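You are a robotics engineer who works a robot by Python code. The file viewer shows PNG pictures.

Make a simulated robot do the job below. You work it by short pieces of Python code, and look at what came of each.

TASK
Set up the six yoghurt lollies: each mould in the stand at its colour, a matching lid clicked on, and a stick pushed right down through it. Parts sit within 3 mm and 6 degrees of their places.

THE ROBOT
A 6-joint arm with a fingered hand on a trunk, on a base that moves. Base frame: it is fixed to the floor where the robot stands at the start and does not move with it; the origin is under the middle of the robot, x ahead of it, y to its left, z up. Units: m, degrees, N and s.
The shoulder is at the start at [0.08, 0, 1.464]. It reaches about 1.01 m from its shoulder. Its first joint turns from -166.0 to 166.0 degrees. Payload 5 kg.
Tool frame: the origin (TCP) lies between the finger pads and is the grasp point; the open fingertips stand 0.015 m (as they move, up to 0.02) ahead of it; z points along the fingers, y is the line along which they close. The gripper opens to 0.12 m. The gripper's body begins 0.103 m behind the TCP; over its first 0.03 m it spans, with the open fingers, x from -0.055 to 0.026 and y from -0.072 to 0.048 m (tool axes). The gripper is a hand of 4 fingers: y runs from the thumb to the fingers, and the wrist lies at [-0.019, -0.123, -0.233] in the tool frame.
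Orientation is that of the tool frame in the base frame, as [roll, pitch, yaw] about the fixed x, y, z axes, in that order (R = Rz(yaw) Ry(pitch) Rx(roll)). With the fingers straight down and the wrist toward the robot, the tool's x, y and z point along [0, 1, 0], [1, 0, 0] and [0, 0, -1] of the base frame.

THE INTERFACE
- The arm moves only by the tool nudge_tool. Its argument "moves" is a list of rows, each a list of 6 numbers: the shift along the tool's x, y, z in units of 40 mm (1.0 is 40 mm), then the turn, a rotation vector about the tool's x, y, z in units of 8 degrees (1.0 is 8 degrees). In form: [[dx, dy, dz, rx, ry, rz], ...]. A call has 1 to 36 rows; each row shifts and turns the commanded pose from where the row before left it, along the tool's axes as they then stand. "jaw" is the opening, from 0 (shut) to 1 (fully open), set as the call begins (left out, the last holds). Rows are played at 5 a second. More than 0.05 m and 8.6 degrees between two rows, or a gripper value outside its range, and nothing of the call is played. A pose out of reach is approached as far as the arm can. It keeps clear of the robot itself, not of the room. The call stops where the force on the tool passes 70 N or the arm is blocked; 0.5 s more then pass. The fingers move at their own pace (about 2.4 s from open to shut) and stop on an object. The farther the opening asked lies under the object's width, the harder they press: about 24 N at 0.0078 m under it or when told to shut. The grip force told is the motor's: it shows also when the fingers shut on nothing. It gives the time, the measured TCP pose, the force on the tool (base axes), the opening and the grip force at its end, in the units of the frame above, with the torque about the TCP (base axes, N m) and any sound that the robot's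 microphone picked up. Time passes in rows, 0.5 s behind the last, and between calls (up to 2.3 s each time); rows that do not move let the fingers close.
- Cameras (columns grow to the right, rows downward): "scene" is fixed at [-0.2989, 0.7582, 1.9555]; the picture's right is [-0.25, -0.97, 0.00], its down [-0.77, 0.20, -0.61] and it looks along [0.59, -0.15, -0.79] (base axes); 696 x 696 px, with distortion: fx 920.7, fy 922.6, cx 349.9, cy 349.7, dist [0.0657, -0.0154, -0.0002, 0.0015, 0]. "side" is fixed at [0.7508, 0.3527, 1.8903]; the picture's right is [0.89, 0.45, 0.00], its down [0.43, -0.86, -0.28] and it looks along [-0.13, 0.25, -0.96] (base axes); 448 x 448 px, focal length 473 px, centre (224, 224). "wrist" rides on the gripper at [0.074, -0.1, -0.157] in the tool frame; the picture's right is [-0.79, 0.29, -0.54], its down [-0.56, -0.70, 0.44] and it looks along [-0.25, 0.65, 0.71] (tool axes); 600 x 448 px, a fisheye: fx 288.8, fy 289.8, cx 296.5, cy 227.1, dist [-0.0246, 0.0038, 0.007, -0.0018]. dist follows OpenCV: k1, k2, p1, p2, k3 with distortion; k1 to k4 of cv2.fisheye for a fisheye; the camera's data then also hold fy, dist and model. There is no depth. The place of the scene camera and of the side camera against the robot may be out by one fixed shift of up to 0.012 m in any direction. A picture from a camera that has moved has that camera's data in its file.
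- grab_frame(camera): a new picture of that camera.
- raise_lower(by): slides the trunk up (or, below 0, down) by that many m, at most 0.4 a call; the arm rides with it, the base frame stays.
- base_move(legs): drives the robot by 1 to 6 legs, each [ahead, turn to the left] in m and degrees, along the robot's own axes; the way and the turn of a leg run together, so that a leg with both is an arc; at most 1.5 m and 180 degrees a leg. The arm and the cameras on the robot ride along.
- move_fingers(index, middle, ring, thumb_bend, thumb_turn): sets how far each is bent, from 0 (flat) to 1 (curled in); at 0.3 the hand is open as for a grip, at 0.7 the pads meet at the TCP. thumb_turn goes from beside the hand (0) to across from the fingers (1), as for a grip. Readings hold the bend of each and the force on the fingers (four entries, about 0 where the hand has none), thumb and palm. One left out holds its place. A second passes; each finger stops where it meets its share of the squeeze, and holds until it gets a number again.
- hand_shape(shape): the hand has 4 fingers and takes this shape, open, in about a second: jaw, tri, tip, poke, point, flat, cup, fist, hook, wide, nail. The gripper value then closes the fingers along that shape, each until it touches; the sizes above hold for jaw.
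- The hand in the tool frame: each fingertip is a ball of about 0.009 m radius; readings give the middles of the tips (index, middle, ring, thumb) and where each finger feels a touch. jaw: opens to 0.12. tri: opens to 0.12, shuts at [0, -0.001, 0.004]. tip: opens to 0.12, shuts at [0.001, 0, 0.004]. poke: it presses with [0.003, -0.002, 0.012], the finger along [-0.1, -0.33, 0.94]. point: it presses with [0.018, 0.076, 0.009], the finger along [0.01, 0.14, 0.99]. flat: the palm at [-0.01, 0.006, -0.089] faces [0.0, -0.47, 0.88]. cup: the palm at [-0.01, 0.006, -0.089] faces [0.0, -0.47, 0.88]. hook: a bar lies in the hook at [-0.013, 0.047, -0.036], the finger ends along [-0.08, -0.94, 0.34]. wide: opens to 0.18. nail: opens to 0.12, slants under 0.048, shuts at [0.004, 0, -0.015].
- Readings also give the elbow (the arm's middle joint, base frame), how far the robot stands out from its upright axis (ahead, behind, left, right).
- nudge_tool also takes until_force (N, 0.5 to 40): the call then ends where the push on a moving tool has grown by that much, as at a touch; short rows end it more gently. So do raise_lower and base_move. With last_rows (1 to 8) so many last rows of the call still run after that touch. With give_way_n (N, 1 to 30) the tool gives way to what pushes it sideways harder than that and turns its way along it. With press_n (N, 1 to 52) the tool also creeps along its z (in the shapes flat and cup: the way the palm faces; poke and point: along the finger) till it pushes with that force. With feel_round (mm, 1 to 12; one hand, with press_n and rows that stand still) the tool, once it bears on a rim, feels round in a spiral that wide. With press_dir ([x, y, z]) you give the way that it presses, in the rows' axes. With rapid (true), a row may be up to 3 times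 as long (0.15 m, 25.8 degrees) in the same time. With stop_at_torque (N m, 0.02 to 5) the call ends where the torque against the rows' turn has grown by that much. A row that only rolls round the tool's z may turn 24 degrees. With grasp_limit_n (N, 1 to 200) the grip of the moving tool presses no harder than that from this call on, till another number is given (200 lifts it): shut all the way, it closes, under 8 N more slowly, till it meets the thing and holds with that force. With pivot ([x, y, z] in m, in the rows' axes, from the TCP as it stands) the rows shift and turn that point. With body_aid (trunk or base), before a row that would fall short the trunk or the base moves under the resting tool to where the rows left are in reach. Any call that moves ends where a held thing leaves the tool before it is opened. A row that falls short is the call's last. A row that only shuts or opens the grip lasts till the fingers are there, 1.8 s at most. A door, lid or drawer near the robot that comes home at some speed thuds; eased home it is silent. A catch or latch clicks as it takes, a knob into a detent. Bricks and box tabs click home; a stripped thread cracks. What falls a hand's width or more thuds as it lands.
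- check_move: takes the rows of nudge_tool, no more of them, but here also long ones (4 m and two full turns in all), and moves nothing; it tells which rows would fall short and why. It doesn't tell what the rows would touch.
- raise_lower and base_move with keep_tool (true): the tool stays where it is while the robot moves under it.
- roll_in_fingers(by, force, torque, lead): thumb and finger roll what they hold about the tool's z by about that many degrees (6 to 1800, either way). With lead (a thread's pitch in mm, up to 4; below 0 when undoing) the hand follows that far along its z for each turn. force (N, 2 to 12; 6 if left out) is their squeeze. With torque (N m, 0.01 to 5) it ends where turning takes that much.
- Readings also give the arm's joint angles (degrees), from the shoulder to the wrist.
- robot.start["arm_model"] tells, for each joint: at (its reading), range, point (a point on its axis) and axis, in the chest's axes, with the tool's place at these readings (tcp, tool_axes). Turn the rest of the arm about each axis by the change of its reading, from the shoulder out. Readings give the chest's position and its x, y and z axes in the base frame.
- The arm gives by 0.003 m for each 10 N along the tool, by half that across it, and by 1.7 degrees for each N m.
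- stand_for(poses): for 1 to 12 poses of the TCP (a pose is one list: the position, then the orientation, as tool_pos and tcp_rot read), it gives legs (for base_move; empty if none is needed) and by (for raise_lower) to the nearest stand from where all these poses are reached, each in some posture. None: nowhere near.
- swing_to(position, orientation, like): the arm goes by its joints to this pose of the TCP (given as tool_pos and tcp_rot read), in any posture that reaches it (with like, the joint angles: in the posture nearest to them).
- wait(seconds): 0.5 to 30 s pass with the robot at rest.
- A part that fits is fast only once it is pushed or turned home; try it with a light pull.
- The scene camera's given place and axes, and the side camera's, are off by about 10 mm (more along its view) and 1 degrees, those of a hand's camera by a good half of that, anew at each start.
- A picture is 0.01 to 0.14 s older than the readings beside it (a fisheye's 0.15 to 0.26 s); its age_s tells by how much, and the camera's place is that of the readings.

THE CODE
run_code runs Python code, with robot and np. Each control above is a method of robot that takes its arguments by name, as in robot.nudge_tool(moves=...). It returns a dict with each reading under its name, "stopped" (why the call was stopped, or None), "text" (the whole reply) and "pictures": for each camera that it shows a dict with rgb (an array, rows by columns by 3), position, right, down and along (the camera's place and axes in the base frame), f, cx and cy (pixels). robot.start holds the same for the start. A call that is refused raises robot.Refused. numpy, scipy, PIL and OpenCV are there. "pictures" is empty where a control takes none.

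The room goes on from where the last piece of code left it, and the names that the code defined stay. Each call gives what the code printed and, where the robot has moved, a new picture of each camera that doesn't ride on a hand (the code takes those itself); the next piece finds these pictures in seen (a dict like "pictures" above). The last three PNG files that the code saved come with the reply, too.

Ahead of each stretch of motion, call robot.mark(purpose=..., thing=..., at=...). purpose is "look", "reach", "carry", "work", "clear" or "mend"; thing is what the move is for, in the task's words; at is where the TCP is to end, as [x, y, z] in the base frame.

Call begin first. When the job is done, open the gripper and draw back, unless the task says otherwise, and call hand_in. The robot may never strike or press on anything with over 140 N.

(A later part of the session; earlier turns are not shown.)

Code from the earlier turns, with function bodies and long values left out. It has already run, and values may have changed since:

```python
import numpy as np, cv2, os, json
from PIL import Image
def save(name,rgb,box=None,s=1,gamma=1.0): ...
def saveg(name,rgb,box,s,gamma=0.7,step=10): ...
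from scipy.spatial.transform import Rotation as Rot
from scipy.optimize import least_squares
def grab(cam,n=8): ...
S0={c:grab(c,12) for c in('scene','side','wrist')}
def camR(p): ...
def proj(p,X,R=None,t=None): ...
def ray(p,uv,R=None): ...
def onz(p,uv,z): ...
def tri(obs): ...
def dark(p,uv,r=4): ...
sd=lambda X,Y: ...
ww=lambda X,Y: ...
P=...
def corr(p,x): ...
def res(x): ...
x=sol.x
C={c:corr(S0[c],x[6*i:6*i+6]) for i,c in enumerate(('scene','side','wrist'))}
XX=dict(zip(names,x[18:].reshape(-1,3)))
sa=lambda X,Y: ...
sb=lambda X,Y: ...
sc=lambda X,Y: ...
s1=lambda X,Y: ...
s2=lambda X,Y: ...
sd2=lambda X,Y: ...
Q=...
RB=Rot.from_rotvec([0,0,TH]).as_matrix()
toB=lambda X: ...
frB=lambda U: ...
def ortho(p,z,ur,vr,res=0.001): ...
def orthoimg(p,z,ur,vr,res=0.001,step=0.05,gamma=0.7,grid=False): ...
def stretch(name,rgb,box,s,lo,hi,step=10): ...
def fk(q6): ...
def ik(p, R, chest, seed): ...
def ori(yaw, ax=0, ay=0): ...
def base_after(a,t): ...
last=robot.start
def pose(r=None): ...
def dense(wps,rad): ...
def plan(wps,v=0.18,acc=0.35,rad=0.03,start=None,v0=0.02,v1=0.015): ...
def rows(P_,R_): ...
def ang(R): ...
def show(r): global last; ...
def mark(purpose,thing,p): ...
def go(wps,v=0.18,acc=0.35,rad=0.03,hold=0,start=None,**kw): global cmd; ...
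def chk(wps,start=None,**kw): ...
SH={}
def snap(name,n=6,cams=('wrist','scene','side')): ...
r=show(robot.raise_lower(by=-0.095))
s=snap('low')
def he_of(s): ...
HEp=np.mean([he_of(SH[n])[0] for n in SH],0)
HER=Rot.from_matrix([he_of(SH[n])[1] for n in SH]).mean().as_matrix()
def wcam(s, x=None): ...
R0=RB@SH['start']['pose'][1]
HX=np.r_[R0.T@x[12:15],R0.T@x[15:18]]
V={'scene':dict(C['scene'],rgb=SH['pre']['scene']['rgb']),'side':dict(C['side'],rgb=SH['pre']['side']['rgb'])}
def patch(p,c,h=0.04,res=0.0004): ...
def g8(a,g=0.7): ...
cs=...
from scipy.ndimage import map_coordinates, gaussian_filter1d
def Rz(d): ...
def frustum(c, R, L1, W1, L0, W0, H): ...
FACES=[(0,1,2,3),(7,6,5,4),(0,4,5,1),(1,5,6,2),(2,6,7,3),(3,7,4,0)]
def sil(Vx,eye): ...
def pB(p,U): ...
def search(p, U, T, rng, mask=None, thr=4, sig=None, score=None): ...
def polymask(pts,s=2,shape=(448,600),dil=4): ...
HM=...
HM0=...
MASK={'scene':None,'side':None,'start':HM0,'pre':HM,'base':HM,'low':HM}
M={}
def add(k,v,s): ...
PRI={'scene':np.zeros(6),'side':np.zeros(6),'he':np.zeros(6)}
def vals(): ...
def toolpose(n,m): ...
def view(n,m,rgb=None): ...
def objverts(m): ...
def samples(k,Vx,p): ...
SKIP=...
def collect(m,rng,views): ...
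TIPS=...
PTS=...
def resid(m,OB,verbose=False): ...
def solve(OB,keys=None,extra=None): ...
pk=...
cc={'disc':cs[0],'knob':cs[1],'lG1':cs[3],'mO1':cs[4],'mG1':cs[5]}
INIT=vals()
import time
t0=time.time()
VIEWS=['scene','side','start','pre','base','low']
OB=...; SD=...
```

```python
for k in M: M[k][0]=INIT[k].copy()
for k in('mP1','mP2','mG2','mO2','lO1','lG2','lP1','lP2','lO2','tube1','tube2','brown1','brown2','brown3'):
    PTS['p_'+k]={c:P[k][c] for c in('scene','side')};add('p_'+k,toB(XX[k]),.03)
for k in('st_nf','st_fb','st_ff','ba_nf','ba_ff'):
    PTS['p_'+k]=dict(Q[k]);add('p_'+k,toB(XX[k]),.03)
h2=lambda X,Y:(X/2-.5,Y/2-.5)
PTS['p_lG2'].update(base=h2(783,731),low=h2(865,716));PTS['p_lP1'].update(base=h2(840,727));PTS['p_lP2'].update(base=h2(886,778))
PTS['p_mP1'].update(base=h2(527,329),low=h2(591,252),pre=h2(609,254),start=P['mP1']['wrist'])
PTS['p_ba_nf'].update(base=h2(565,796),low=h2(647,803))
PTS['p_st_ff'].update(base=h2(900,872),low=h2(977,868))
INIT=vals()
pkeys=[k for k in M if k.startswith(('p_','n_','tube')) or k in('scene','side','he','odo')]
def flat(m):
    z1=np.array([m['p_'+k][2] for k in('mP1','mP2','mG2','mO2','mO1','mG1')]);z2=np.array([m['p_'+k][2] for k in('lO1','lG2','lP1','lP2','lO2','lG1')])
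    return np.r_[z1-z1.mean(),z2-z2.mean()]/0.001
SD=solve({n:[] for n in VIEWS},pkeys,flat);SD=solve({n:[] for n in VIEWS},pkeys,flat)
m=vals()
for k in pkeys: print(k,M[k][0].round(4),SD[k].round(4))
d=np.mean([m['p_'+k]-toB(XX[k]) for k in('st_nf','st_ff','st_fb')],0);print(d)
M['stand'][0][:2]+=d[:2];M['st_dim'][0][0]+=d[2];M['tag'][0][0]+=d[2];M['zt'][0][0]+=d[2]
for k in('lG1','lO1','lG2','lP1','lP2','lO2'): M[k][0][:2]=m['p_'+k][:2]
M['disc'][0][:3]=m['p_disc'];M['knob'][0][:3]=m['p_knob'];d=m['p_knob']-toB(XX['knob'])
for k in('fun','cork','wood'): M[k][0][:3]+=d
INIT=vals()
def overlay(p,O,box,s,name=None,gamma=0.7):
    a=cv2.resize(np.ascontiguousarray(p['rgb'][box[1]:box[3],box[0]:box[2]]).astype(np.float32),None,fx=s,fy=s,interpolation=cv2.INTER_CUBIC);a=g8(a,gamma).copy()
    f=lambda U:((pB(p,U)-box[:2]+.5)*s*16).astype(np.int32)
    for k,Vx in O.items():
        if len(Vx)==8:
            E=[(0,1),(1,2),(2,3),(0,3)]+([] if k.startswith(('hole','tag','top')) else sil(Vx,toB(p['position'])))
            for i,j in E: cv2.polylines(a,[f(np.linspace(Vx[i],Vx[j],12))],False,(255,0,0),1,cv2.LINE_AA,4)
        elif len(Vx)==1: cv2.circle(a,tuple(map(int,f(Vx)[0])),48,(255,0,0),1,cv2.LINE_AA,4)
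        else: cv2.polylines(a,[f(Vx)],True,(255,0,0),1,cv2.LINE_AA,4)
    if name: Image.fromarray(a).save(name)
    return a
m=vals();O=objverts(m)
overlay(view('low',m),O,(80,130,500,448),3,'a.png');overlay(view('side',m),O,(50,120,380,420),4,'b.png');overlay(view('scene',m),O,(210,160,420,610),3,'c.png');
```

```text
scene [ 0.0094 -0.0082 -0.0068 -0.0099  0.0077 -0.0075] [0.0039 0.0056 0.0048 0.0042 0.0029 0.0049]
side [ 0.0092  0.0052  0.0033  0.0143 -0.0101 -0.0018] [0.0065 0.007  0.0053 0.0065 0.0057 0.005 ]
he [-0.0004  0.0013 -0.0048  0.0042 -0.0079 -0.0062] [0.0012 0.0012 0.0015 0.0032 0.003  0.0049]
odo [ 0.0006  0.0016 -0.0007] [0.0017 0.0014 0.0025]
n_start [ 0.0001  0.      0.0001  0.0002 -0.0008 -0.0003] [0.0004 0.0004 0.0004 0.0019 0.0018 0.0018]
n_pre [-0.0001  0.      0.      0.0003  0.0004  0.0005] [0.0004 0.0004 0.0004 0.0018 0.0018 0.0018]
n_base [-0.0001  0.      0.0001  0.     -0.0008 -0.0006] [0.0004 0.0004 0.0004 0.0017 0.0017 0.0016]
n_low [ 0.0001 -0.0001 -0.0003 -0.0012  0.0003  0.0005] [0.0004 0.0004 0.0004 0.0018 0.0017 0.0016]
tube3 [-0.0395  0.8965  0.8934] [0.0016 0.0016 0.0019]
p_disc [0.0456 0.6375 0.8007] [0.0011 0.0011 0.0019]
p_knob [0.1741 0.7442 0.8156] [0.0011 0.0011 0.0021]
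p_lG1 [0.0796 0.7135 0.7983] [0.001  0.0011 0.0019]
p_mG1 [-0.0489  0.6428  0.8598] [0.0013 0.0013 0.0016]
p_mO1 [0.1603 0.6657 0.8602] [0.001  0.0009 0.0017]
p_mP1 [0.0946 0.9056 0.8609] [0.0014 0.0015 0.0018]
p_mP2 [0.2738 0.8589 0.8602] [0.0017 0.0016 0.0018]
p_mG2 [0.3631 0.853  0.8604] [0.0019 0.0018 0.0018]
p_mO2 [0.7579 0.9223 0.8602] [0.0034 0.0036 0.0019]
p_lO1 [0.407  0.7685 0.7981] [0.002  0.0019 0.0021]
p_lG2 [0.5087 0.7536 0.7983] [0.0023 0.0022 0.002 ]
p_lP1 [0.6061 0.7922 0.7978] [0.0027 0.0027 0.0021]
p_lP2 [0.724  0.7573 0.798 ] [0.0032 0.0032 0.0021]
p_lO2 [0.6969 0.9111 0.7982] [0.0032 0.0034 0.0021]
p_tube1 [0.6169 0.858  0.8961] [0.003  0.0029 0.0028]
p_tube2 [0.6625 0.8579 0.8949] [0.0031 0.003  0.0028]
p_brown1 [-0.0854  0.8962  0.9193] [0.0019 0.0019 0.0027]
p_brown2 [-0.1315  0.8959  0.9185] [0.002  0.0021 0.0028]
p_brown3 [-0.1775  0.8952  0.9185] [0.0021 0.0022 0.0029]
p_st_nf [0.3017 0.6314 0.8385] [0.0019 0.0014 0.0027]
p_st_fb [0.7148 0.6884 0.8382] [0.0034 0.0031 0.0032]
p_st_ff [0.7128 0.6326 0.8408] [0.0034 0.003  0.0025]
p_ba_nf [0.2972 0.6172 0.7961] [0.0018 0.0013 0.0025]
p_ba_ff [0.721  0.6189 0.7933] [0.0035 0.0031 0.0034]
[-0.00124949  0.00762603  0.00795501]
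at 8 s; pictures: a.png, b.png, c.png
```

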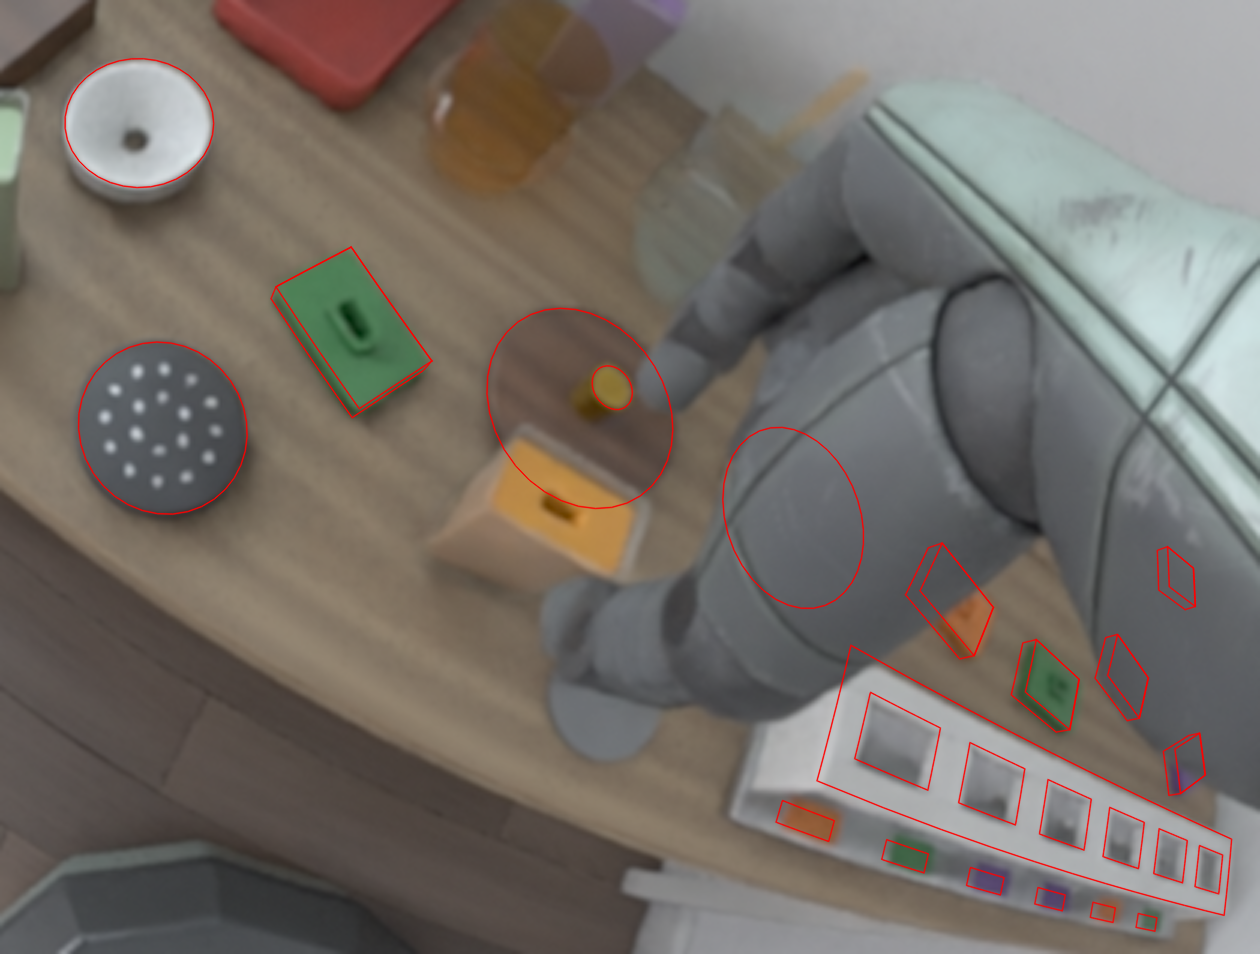

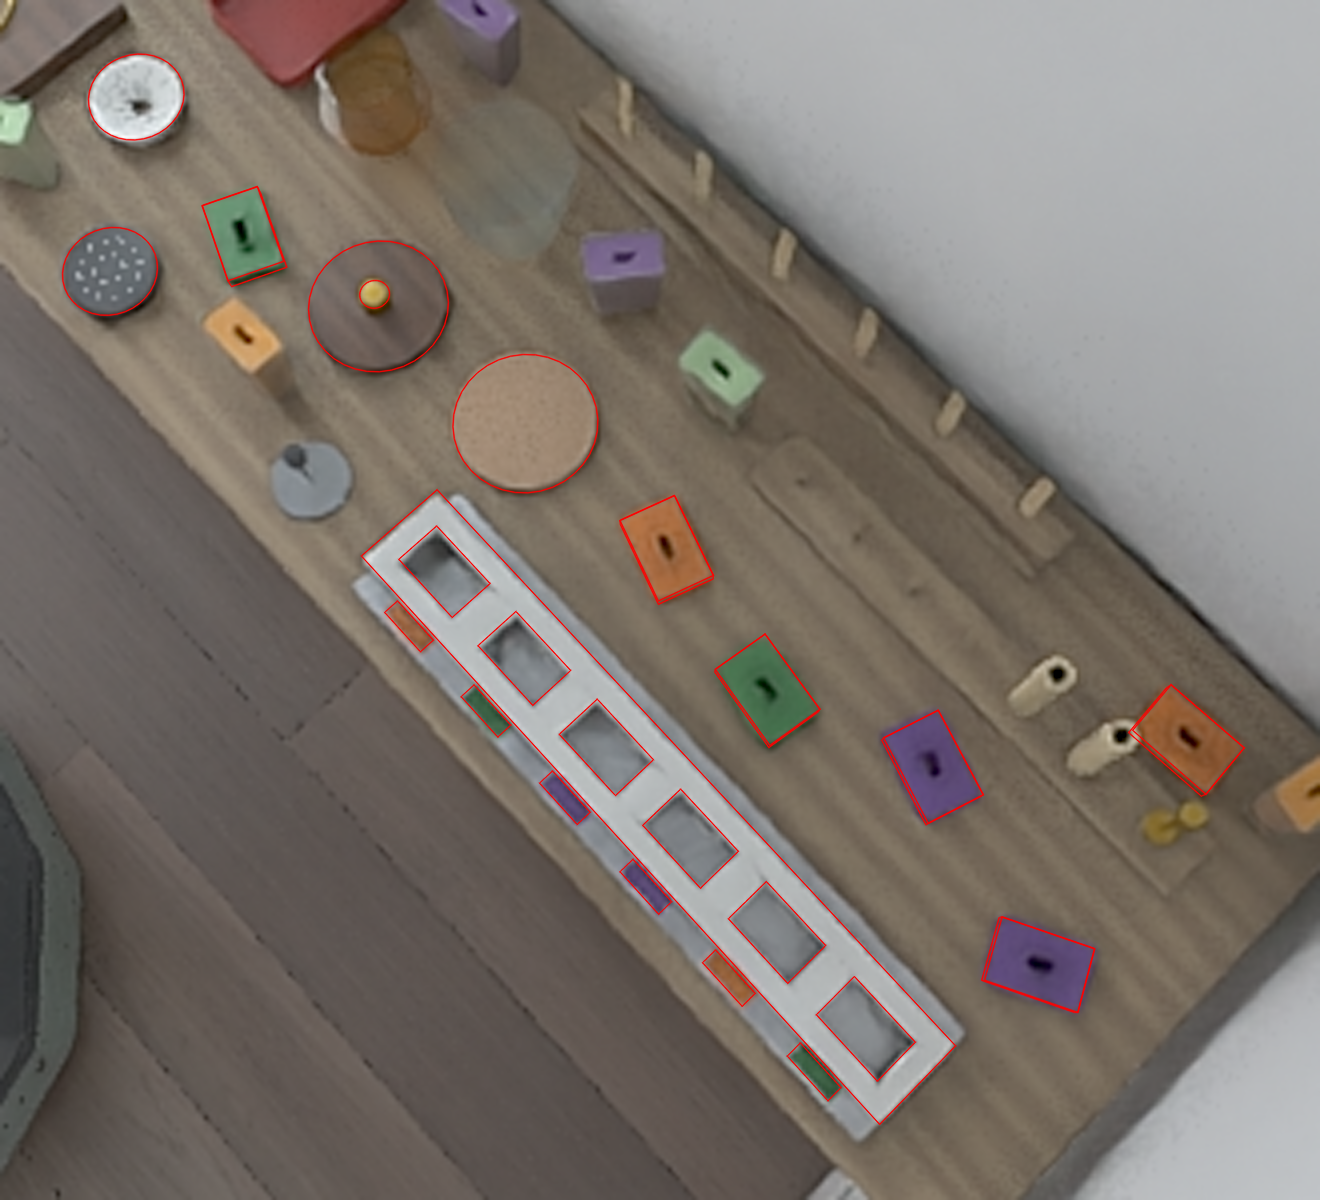

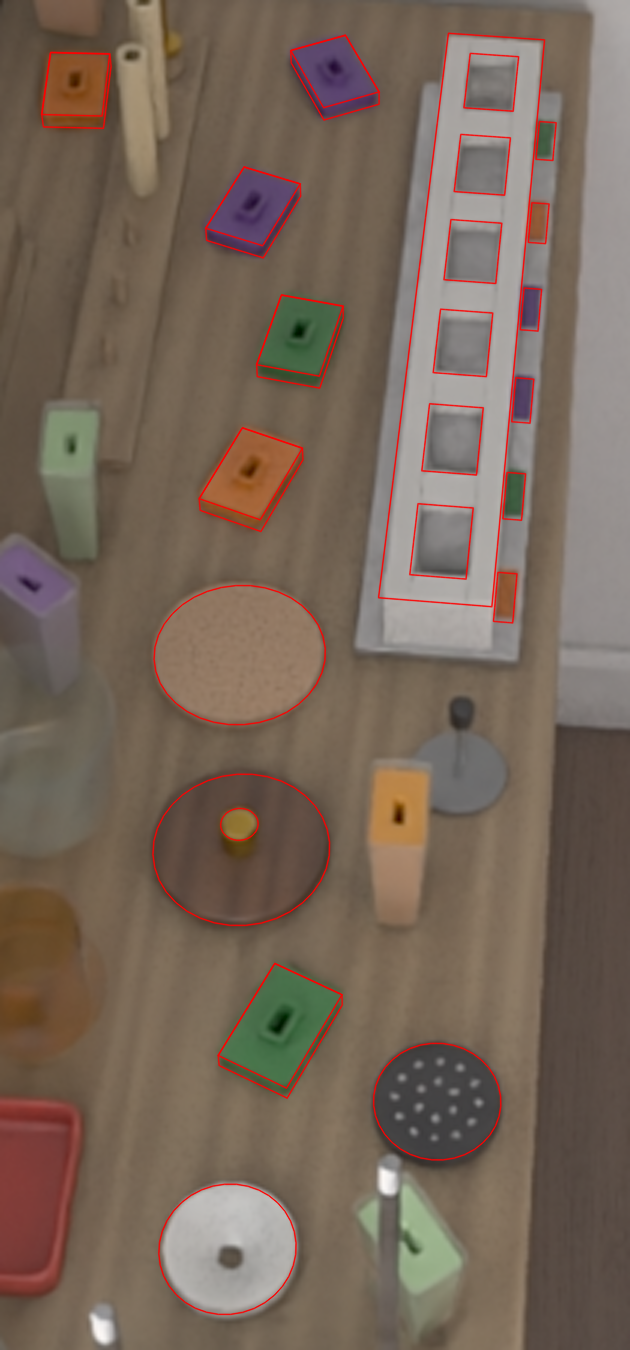

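```python
_samples=samples
def samples(k,Vx,p):
    return _samples('cork' if k=='fun' else k,Vx,p)
for rng in(2.5,1.5,1.5):
    OB=collect(vals(),rng,VIEWS);SD=solve(OB,None,flat)
resid(vals(),OB,True)
for k in M:
    if not k.startswith('p_b'): print(k,M[k][0].round(4),SD[k].round(4))
m=vals()
# moulds
MD={k:np.array([*m['p_'+k][:2],y]) for k,y in dict(mG1=39,mO1=1.5,mP1=9,mP2=53,mG2=4,mO2=82).items()}
MS=np.array([0.046,0.028,0.036,0.021,0.080])
def mverts(c,ms,zt): return frustum(np.array([c[0],c[1],zt+ms[4]]),Rz(c[2]),*ms)
O={k:mverts(c,MS,m['zt'][0]) for k,c in MD.items()}
def crop(p,O,c,h,s,gamma=0.7):
    u=pB(p,c)[0].round().astype(int);H,W_=p['rgb'].shape[:2];u=np.clip(u,h,[W_-h,H-h]);return overlay(p,O,(u[0]-h,u[1]-h,u[0]+h,u[1]+h),s,None,gamma)
Image.fromarray(np.vstack([np.hstack([crop(view(n,m),{k:O[k]},O[k].mean(0),h,s) for k in O]) for n,h,s in(('scene',40,3),('side',20,6),('base',40,3),('low',60,2))])).save('a.png')
```

```text
scene 358 med abs 0.13
side 318 med abs 0.17
start 65 med abs 0.14
pre 63 med abs 0.19
base 256 med abs 0.15
low 243 med abs 0.14
tip low wrist 0 [-0.1  0.2]
tip low wrist 3 [ 1.  -1.7]
tip base scene 0 [0.5 0.3]
tip base scene 3 [ 0.5 -0.2]
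tip low scene 0 [0.3 0.5]
tip low scene 3 [0.4 0. ]
tip pre scene 0 [-1.  -0.1]
tip pre scene 3 [ 0.4 -1.2]
tube3 scene [ 0.2 -0.5]
tube3 side [ 0.3 -0.4]
tube3 start [ 0. -0.]
tube3 pre [-0.7 -0.8]
tube3 base [0.2 0.3]
tube3 low [-0.5  0.1]
p_disc scene [-0.2  0.1]
p_disc side [ 0.1 -0. ]
p_disc start [0.3 0.2]
p_disc pre [-0.1  0.1]
p_disc base [ 0.  -0.1]
p_disc low [ 0.1 -0. ]
p_knob scene [-0.1  0. ]
p_knob side [-0.1 -0.4]
p_knob start [0.  0.4]
p_knob base [0.3 0.1]
p_knob low [-0. -0.]
p_lG1 scene [-0.2  0.2]
p_lG1 side [0.2 0.1]
p_lG1 start [0.3 0.4]
p_lG1 pre [-0.1  0.3]
p_lG1 base [ 0.2 -0.2]
p_lG1 low [-0.  -0.1]
p_mG1 side [ 0.  -0.1]
p_mG1 start [-0.1 -1.4]
p_mG1 pre [ 0.3 -0.5]
p_mG1 base [-0.3  0.3]
p_mG1 low [-0.5  0. ]
p_mO1 scene [ 0.2 -0.3]
p_mO1 side [-0.   0.1]
p_mO1 base [ 0.2 -0.1]
p_mO1 low [-0.3 -0.1]
p_mP1 scene [-0.1 -1.3]
p_mP1 side [ 0.  -0.5]
p_mP1 base [-0.2  0.3]
p_mP1 low [-0.3  0.7]
p_mP1 pre [-0.5  0.8]
p_mP1 start [-0.8 -0.4]
p_mP2 scene [-0.1 -0.2]
p_mP2 side [-0.3 -0. ]
p_mG2 scene [-0.1 -0.1]
p_mG2 side [-0.1  0. ]
p_mO2 scene [-0.2  0.1]
p_mO2 side [-0.1  0.2]
p_lO1 scene [ 0. -0.]
p_lO1 side [ 0.  -0.1]
p_lG2 scene [-0.2  0.7]
p_lG2 side [ 0.1 -0.3]
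p_lG2 base [0.8 0. ]
p_lG2 low [0.2 0.5]
p_lP1 scene [0.3 0.2]
p_lP1 side [-0.  -0.1]
p_lP1 base [ 0.9 -0.3]
p_lP2 scene [-0.1  0.5]
p_lP2 side [ 0.2 -0.1]
p_lP2 base [0.8 0.7]
p_lO2 scene [0.1 0.2]
p_lO2 side [ 0.3 -0. ]
p_tube1 scene [0.4 0.1]
p_tube1 side [ 0.4 -0.4]
p_tube2 scene [0.1 0. ]
p_tube2 side [ 0.1 -0.1]
p_brown1 scene [-0.1 -0. ]
p_brown1 side [-0.1  0.1]
p_brown2 scene [-0.2 -0. ]
p_brown2 side [-0.3  0.2]
p_brown3 scene [0.1 0. ]
p_brown3 side [ 0.1 -0.1]
p_st_nf scene [0.1 0. ]
p_st_nf side [ 0.1 -0.1]
p_st_fb scene [-0.4 -0. ]
p_st_fb side [-0.3  0.3]
p_st_ff scene [-0.2  0.1]
p_st_ff side [ 0.6 -0.6]
p_st_ff base [-0.2  0.8]
p_st_ff low [0.4 0.7]
p_ba_nf scene [-0.7  0.5]
p_ba_nf side [-0.  -0.3]
p_ba_nf base [0.2 0.4]
p_ba_nf low [0.1 0.3]
p_ba_ff scene [-0.1 -0. ]
p_ba_ff side [-0.  0.]
stand [0.5095 0.6584 0.1021] [0.0015 0.002  0.2506]
st_dim [0.8389 0.068  0.0462 0.0281 0.4159 0.0561] [0.0013 0.0003 0.0007 0.002  0.0016 0.002 ]
tag [ 0.7974  0.0319 -0.0381] [0.0013 0.0004 0.001 ]
zt [0.7874] [0.0014]
lid [0.0539 0.0361 0.0108] [0.0003 0.0003 0.0004]
lG1 [  0.0793   0.7125 -22.8094] [0.0007 0.0007 0.5666]
lO1 [  0.4078   0.7673 -18.6517] [0.0012 0.0014 1.1789]
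lG2 [  0.5096   0.7518 -10.4007] [0.0015 0.0018 1.0562]
lP1 [  0.6054   0.7916 -17.8485] [0.0018 0.0022 1.2628]
lP2 [ 0.7254  0.756  27.6953] [0.0022 0.0027 1.3595]
lO2 [0.6978 0.9105 5.3391] [0.0022 0.0027 1.4811]
disc [0.0455 0.6373 0.8016 0.0296] [0.0008 0.0008 0.0014 0.0002]
fun [-0.0337  0.7215  0.8059  0.0291] [0.0009 0.001  0.0014 0.0002]
cork [0.2907 0.7596 0.7964 0.0433] [0.001  0.0011 0.0017 0.0004]
wood [0.1745 0.7435 0.7979 0.0439] [0.0008 0.0008 0.0016 0.0003]
knob [0.1739 0.7436 0.8174 0.0083] [0.0008 0.0008 0.0017 0.0004]
scene [ 0.0069 -0.003  -0.0098 -0.014   0.0047 -0.0091] [0.0027 0.004  0.0037 0.0024 0.0016 0.0043]
side [ 0.0135  0.007   0.0047  0.0114 -0.0065 -0.0022] [0.0035 0.0046 0.0037 0.0042 0.0027 0.0044]
he [-0.0006  0.0005 -0.0048  0.0012 -0.0072 -0.0059] [0.001  0.0009 0.0012 0.0022 0.0016 0.0044]
odo [ 0.0007  0.0018 -0.0012] [0.0015 0.0013 0.0021]
n_start [ 0.0002 -0.      0.0002 -0.0003 -0.0006 -0.0007] [0.0004 0.0004 0.0004 0.0018 0.0016 0.0017]
n_pre [-0.0001  0.0001  0.     -0.0001  0.0002  0.0008] [0.0004 0.0004 0.0004 0.0016 0.0017 0.0017]
n_base [-0.0006 -0.0001  0.0003 -0.0002 -0.0015 -0.0011] [0.0003 0.0003 0.0003 0.0015 0.0014 0.0014]
n_low [ 0.0005  0.0001 -0.0005 -0.0003  0.0014  0.0012] [0.0003 0.0003 0.0003 0.0016 0.0014 0.0014]
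tube3 [-0.0394  0.8961  0.8948] [0.0013 0.0014 0.0015]
p_disc [0.0457 0.6374 0.8022] [0.0009 0.0009 0.0017]
p_knob [0.174  0.7437 0.8172] [0.001  0.001  0.0018]
p_lG1 [0.0797 0.7132 0.7998] [0.0009 0.0009 0.0016]
p_mG1 [-0.0486  0.6427  0.8608] [0.0011 0.0011 0.0014]
p_mO1 [0.1602 0.6654 0.8613] [0.0009 0.0008 0.0015]
p_mP1 [0.0949 0.9051 0.8622] [0.0013 0.0013 0.0015]
p_mP2 [0.2742 0.8583 0.8612] [0.0015 0.0014 0.0016]
p_mG2 [0.3636 0.8523 0.8613] [0.0016 0.0016 0.0016]
p_mO2 [0.7589 0.9211 0.8615] [0.0027 0.0031 0.0016]
p_lO1 [0.4076 0.7676 0.7995] [0.0017 0.0017 0.0018]
p_lG2 [0.5087 0.753  0.7994] [0.0019 0.002  0.0017]
p_lP1 [0.6069 0.7913 0.7992] [0.0022 0.0024 0.0017]
p_lP2 [0.7248 0.7561 0.7995] [0.0025 0.0028 0.0018]
p_lO2 [0.6978 0.9097 0.7997] [0.0026 0.0029 0.0018]
p_tube1 [0.6179 0.8571 0.8971] [0.0025 0.0026 0.0025]
p_tube2 [0.6635 0.857  0.8962] [0.0025 0.0027 0.0024]
p_st_nf [0.3021 0.6308 0.8394] [0.0016 0.0013 0.0024]
p_st_fb [0.7154 0.6873 0.8405] [0.0027 0.0028 0.0027]
p_st_ff [0.7147 0.6319 0.8404] [0.0027 0.0027 0.002 ]
at 8 s; pictures: a.png
```

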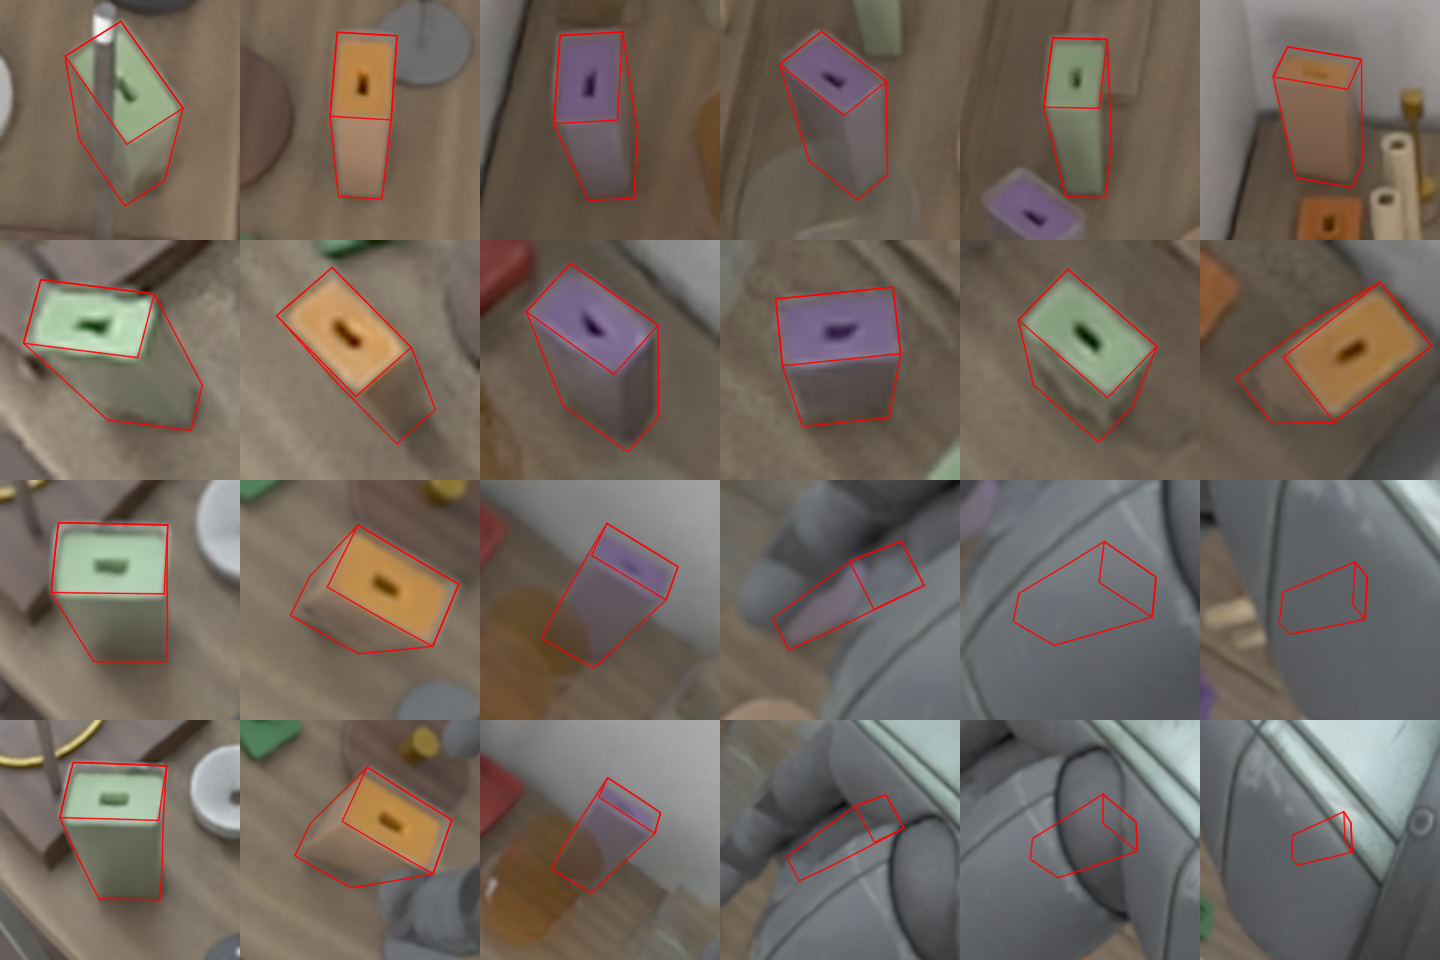

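```python
def fitobj(vf,x0,sg,views,rngs=(2.5,1.5,1.5),edges=None,thr=3,quiet=False,score=None,w=0.5):
    # vf(x)->list of 8-vertex bodies; views: list of (cam, mask)
    x0=np.array(x0,float);sg=np.array(sg,float);x_=x0.copy()
    for rng in rngs:
        ob=[]
        for p,mask in views:
            for j,Vx in enumerate(vf(x_)):
                E=sil(Vx,toB(p['position'])) if edges is None else edges(Vx,p,j);S_=[]
                for a,b in E:
                    n=int(np.clip(np.linalg.norm(np.diff(pB(p,Vx[[a,b]]),axis=0))/2.5,1,25))
                    S_+=[(a,b,t) for t in(np.linspace(.15,.85,n) if n>1 else[.5])]
                if not S_: continue
                a,b,t=map(np.array,zip(*S_));T=Vx[b]-Vx[a]
                e,nn,ok=search(p,Vx[a]+t[:,None]*T,T/np.linalg.norm(T,axis=1,keepdims=True),rng,mask,thr,score=score)
                if ok.any(): ob.append((p,j,a[ok],b[ok],t[ok],e[ok],nn[ok]))
        def rr(x):
            B=vf(x);return np.concatenate([((pB(p,B[j][a]+t[:,None]*(B[j][b]-B[j][a]))-e)*nn).sum(1) for p,j,a,b,t,e,nn in ob])
        def f(z):
            r=rr(x0+z*sg)/w;return np.r_[np.sign(r)*np.sqrt(2*np.log1p(r*r/2)),z]
        s=least_squares(f,(x_-x0)/sg,max_nfev=15);x_=x0+s.x*sg
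    sd_=np.sqrt(np.diag(np.linalg.inv(s.jac.T@s.jac)))*sg;r=rr(x_)
    if not quiet: print('  fit',x_.round(4),'sd',sd_.round(4),'n',len(r),'med',np.median(np.abs(r)).round(2))
    return x_
m=vals();ZT=m['zt'][0]
vs=[(view('scene',m),None),(view('side',m),None),(view('base',m),HM),(view('low',m),HM)]
xx=fitobj(lambda x:[mverts(x[5:8],x[:5],ZT),mverts(x[8:11],x[:5],ZT)],np.r_[MS,MD['mO1'],MD['mG1']],[.002]*5+[.003,.003,4]*2,vs)
MS=xx[:5]
for k in MD:
    print(k,MD[k].round(4));MD[k]=fitobj(lambda x:[mverts(x,MS,ZT)],MD[k],[.002,.002,4],vs if k in('mO1','mG1','mP1') else vs[:2])
```

```text
fit [ 0.0456  0.0269  0.0336  0.0163  0.0833  0.1604  0.6654  1.9631 -0.0482  0.6418 38.126 ] sd [0.0002 0.0002 0.0003 0.0003 0.0002 0.0001 0.0001 0.3545 0.0001 0.0001 0.4201] n 378 med 0.37
mG1 [-0.0486  0.6427 39.    ]
  fit [-0.0482  0.6417 37.9612] sd [0.0001 0.0001 0.3932] n 209 med 0.45
mO1 [0.1602 0.6654 1.5   ]
  fit [0.1604 0.6654 2.0051] sd [0.0001 0.0001 0.3461] n 174 med 0.3
mP1 [0.0949 0.9051 9.    ]
  fit [ 0.095   0.9054 11.2232] sd [0.0001 0.0001 0.4684] n 169 med 0.53
mP2 [ 0.2742  0.8583 53.    ]
  fit [ 0.2754  0.8585 53.0014] sd [0.0002 0.0002 0.7786] n 73 med 0.31
mG2 [0.3636 0.8523 4.    ]
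  fit [0.364  0.8535 8.6411] sd [0.0003 0.0002 0.5491] n 74 med 0.45
mO2 [ 0.7589  0.9211 82.    ]
  fit [ 0.7586  0.9225 78.8297] sd [0.0003 0.0002 1.083 ] n 69 med 0.24
at 8 s; pictures: none, as the robot has not moved
```

```python
c=MD['mO1'];g=np.array([c[0],c[1]+0.0008,0.860])
mark('reach','orange mould',g)
r=go([(g+[0,0,0.03],ori(92)),(g,ori(92))],v=0.1,jaw=0.36);print(r['fingertips'])
s=snap('g1')
add('n_g1',np.zeros(6),[.0004]*3+[.002]*3)
m=vals()
def tipsO(r=None):
    r=last if r is None else r;p,R=pose(r);return {'t%d'%i:(p+R@r['fingertips'][i])[None] for i in(0,3)}
O=dict(m=mverts(c,MS,ZT),**tipsO())
Image.fromarray(np.hstack([crop(view('g1',m),O,g,100,4),crop(view('scene',m,s['scene']['rgb']),O,g,50,8)])).save('a.png')
```

```text
t 9.2 p [0.1596 0.6664 0.8574] yaw,zu,zv [91.8 -0.   0.1] F [ 0.   0.5 -0.1] w 0.042 gf 0.1 ff [0.0, 0.1, 0.0, 0.1, 0.0, 0.0] stop None
   | joints allow a turn about the tool's z of: [50.0, -110.0]
   rows 4 err mm [-0.8  0.2 -2.6] deg [-0.1 -0.   0.2] q [-85.7, 1.8, 0.0, 116.6, -19.6, -86.3, 29.4]
[[-0.0002, 0.0292, 0.0054], [-0.0111, -0.0034, -0.0563], [-0.0328, -0.0078, -0.0648], [-0.0002, -0.032, 0.003]]
at 9 s; pictures: scene, side, a.png
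```

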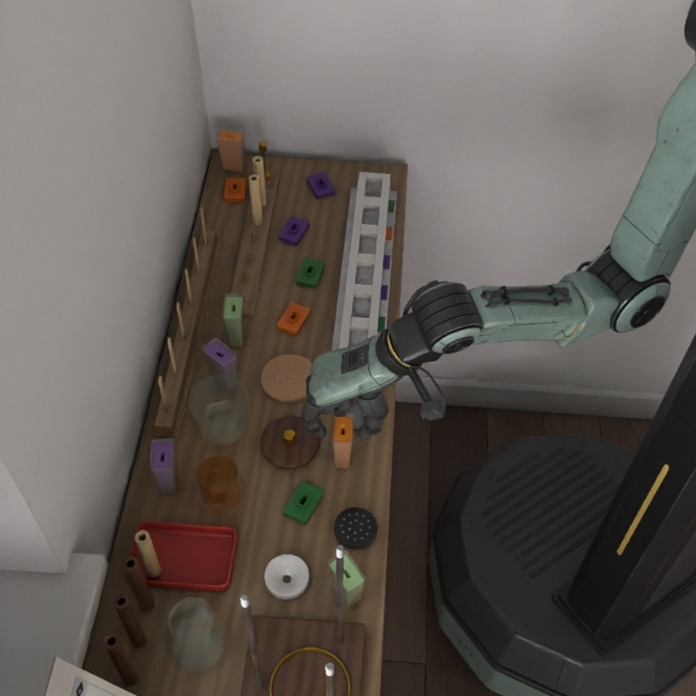

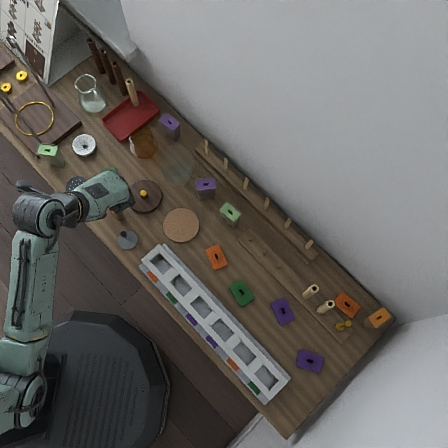

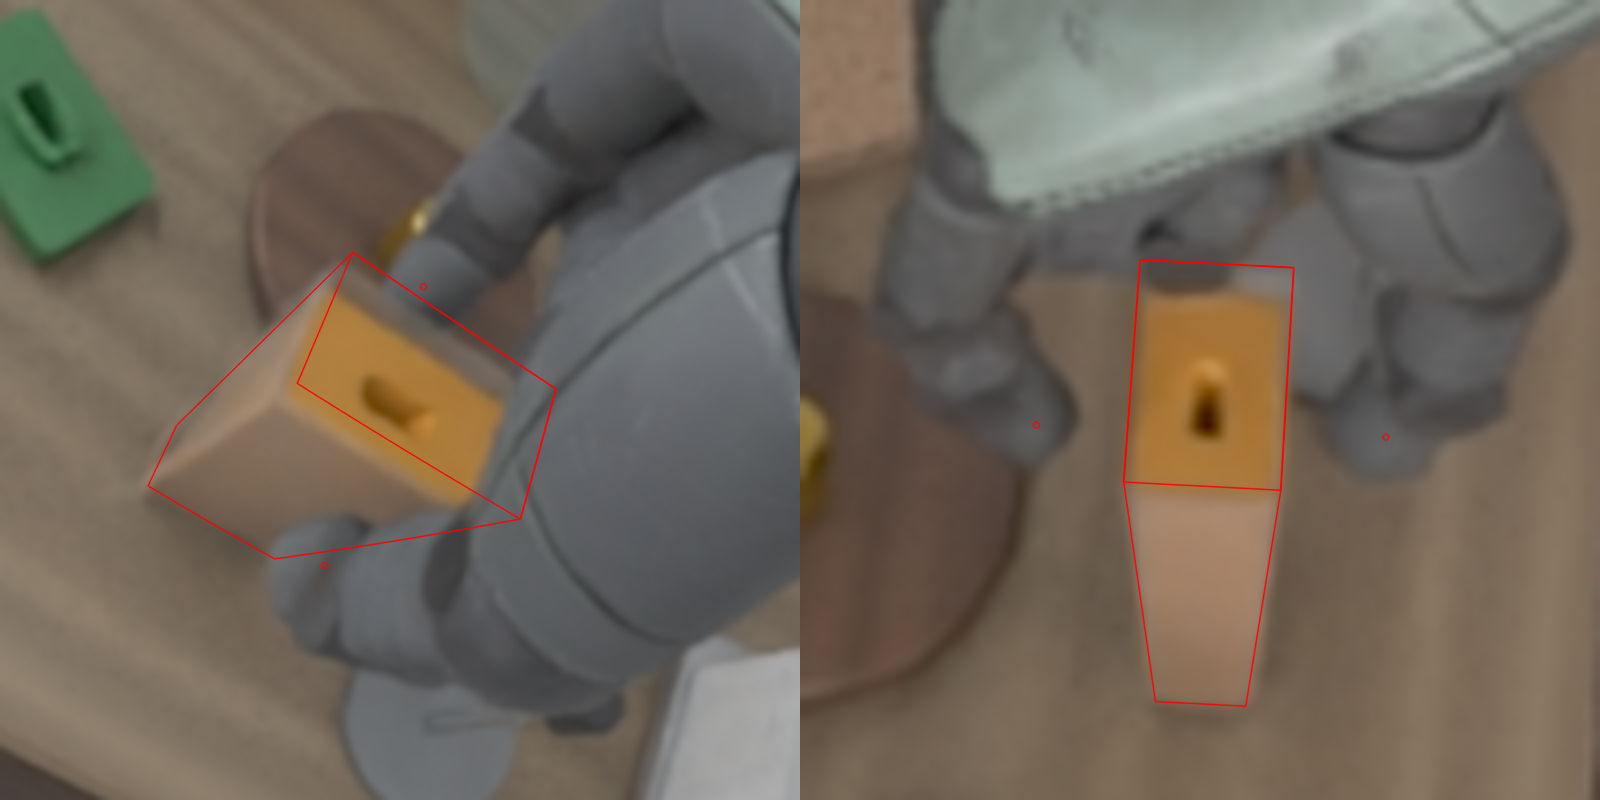

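```python
r=show(robot.nudge_tool(moves=[[0]*6],jaw=0,grasp_limit_n=12));print(r['text'])
s=snap('g1c');add('n_g1c',np.zeros(6),[.0004]*3+[.002]*3);m=vals()
O=dict(m=mverts(c,MS,ZT),**tipsO())
Image.fromarray(np.hstack([crop(view('g1c',m),O,g,100,4),crop(view('scene',m,s['scene']['rgb']),O,g,50,8)])).save('a.png')
```

```text
t 10.9 p [0.1595 0.6663 0.8571] yaw,zu,zv [91.8 -0.   0.1] F [0.9 0.3 0. ] w 0.0232 gf 11.8 ff [10.5, 0.0, 0.0, 0.0, 10.4, 0.0] stop None
   | mean force: [0.07, 0.06, 0.2]
   | touch: [[0.0004, 0.0117, 0.0038], -, -, [-0.0004, -0.0148, 0.0023]]
   | joints allow a turn about the tool's z of: [50.0, -110.0]
t: 10.9
tool_pos: [0.3758, 0.5729, 0.8571]
tcp_rot: [179.9, 0.0, 162.0]
ft_force: [1.0, 0.0, 0.0]
mean force: [0.07, 0.06, 0.2]
ft_torque: [-0.01, 0.0, -0.04]
grip_width: 0.0232
grip_force: 11.8
shape: tip
bend: [0.63, 0.97, 0.99, 0.61, 1.0]
finger forces: [10.5, 0.0, 0.0, 0.0, 10.4, 0.0]
fingertips: [[0.0027, 0.0193, 0.0051], [-0.0106, -0.004, -0.0631], [-0.033, -0.008, -0.0719], [0.0001, -0.0237, 0.0023]]
touch: [[0.0004, 0.0117, 0.0038], -, -, [-0.0004, -0.0148, 0.0023]]
joint angles: [-85.7, 1.7, 0.0, 116.6, -19.7, -86.3, 29.4]
elbow: [0.4422, 0.1427, 0.9654]
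joints allow a turn about the tool's z of: [50.0, -110.0]
trunk travel left (down, up): [-0.648, 0.192]
robot x, y, heading: [0.381, 0.0689, 20.2]
stands out: [0.296, 0.296, 0.529, 0.338]
chest position: [0.382, 0.0677, 1.3688]
chest axes: [[0.9392, 0.3434, 0.0], [-0.3434, 0.9392, -0.0001], [0.0, 0.0001, 1.0]]
at 11 s; pictures: scene, side, a.png
```

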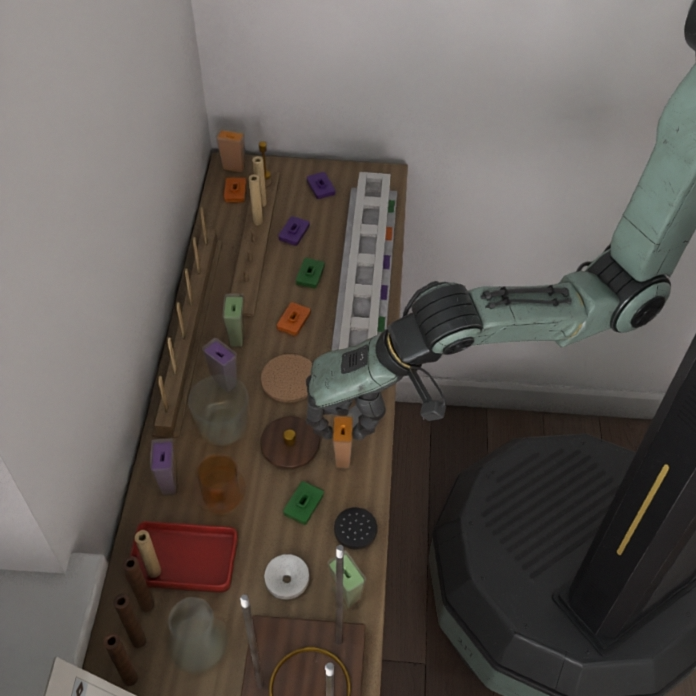

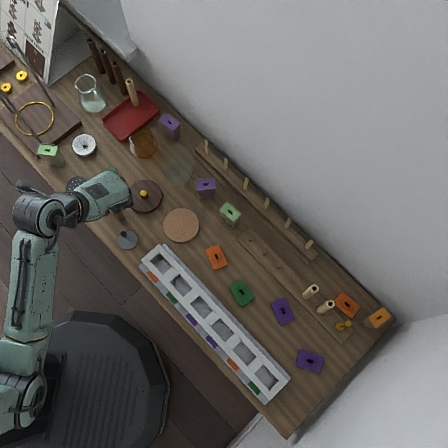

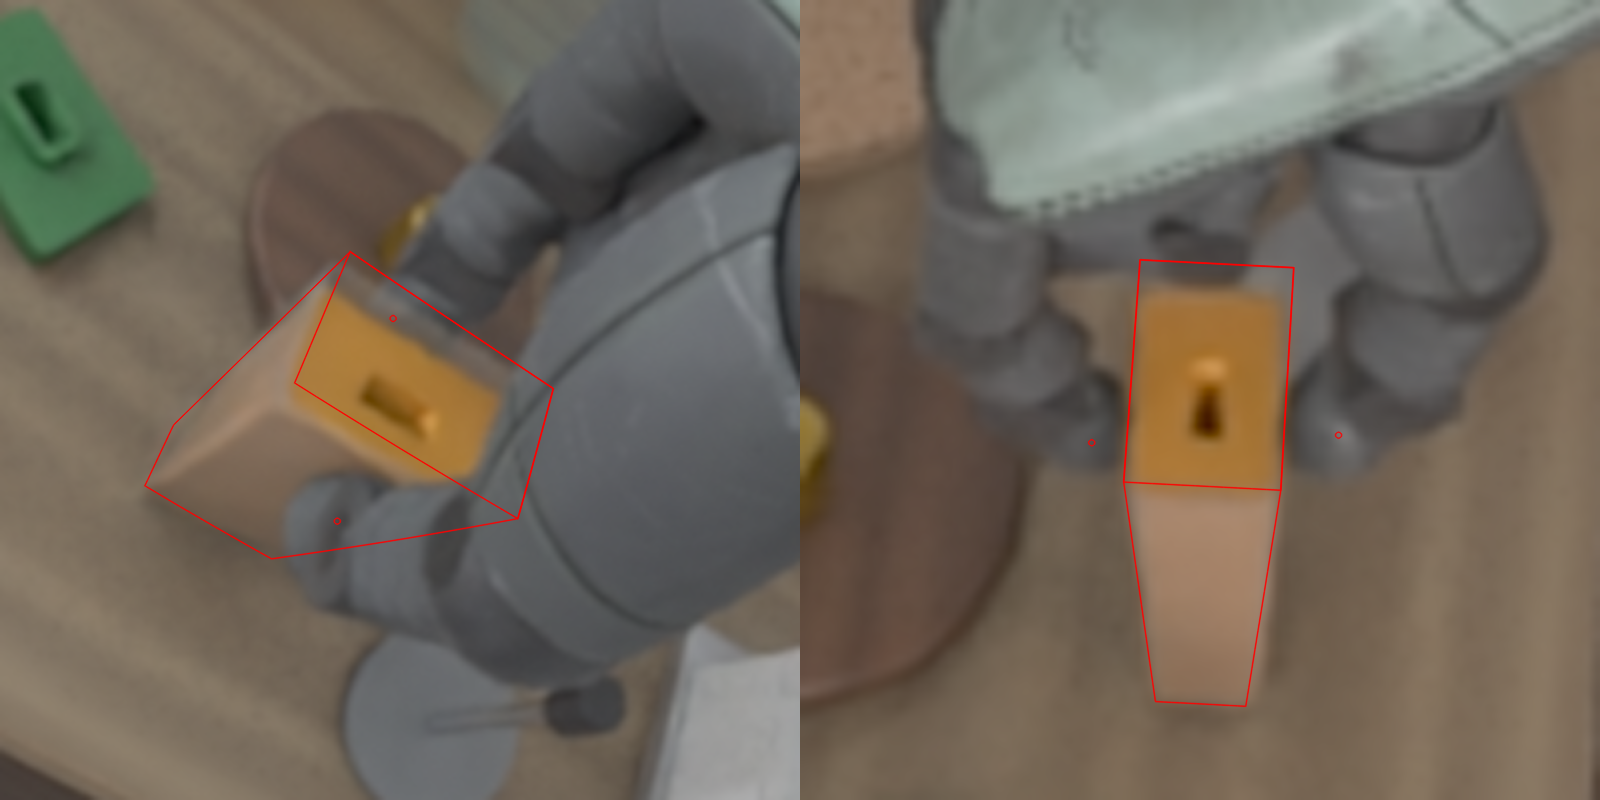

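```python
def hole(i,m=None):
    m=vals() if m is None else m;u,v,y=m['stand'];return np.array([u,v,m['st_dim'][0]])+Rz(y)@[(i-2.5)*m['st_dim'][1],0,0]
def nsnap(n,cams=('wrist','scene','side')):
    s=snap(n,5,cams);add('n_'+n,np.zeros(6),[.0004]*3+[.002]*3);return s
p,R=pose();h=hole(0);tg=np.array([h[0]-0.0009,h[1]+0.001,0.917])
mark('carry','orange mould',[tg[0],tg[1],0.867])
r=go([([p[0],p[1],0.950],R),([tg[0],tg[1],0.950],ori(90)),(tg,ori(90))],rad=[0.035,0.03]);print(r['fingertips'])
s=nsnap('h1');m=vals();p,R=pose()
O={k:v for k,v in objverts(m).items() if k.startswith(('hole','top'))}
O['m']=frustum(p+[0.0009,-0.0009,0.0136],Rz(0.2),*MS)
Image.fromarray(np.hstack([crop(view('h1',m),O,p-[0,0,.04],100,4),crop(view('scene',m,s['scene']['rgb']),O,p-[0,0,.04],50,8)])).save('a.png')
```

```text
t 13.3 p [0.3395 0.66   0.9187] yaw,zu,zv [90.3 -0.3  0.2] F [ 0.8 -0.1 -1.4] w 0.0236 gf 11.7 ff [10.5, 0.0, 0.0, 0.0, 10.5, 0.1] stop None
   | touch: [[0.001, 0.0132, 0.0048], -, -, [-0.0004, -0.0155, 0.0027]]
   | joints allow a turn about the tool's z of: [50.0, -70.0]
   rows 10 err mm [0.8 0.9 1.7] deg [-0.2  0.3 -0.3] q [-57.2, -3.8, 0.0, 134.1, -3.9, -93.4, 5.4]
[[0.0012, 0.0191, 0.0046], [-0.011, -0.0029, -0.0692], [-0.0335, -0.0054, -0.0781], [0.0001, -0.0237, 0.0023]]
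at 13 s; pictures: scene, side, a.png
```

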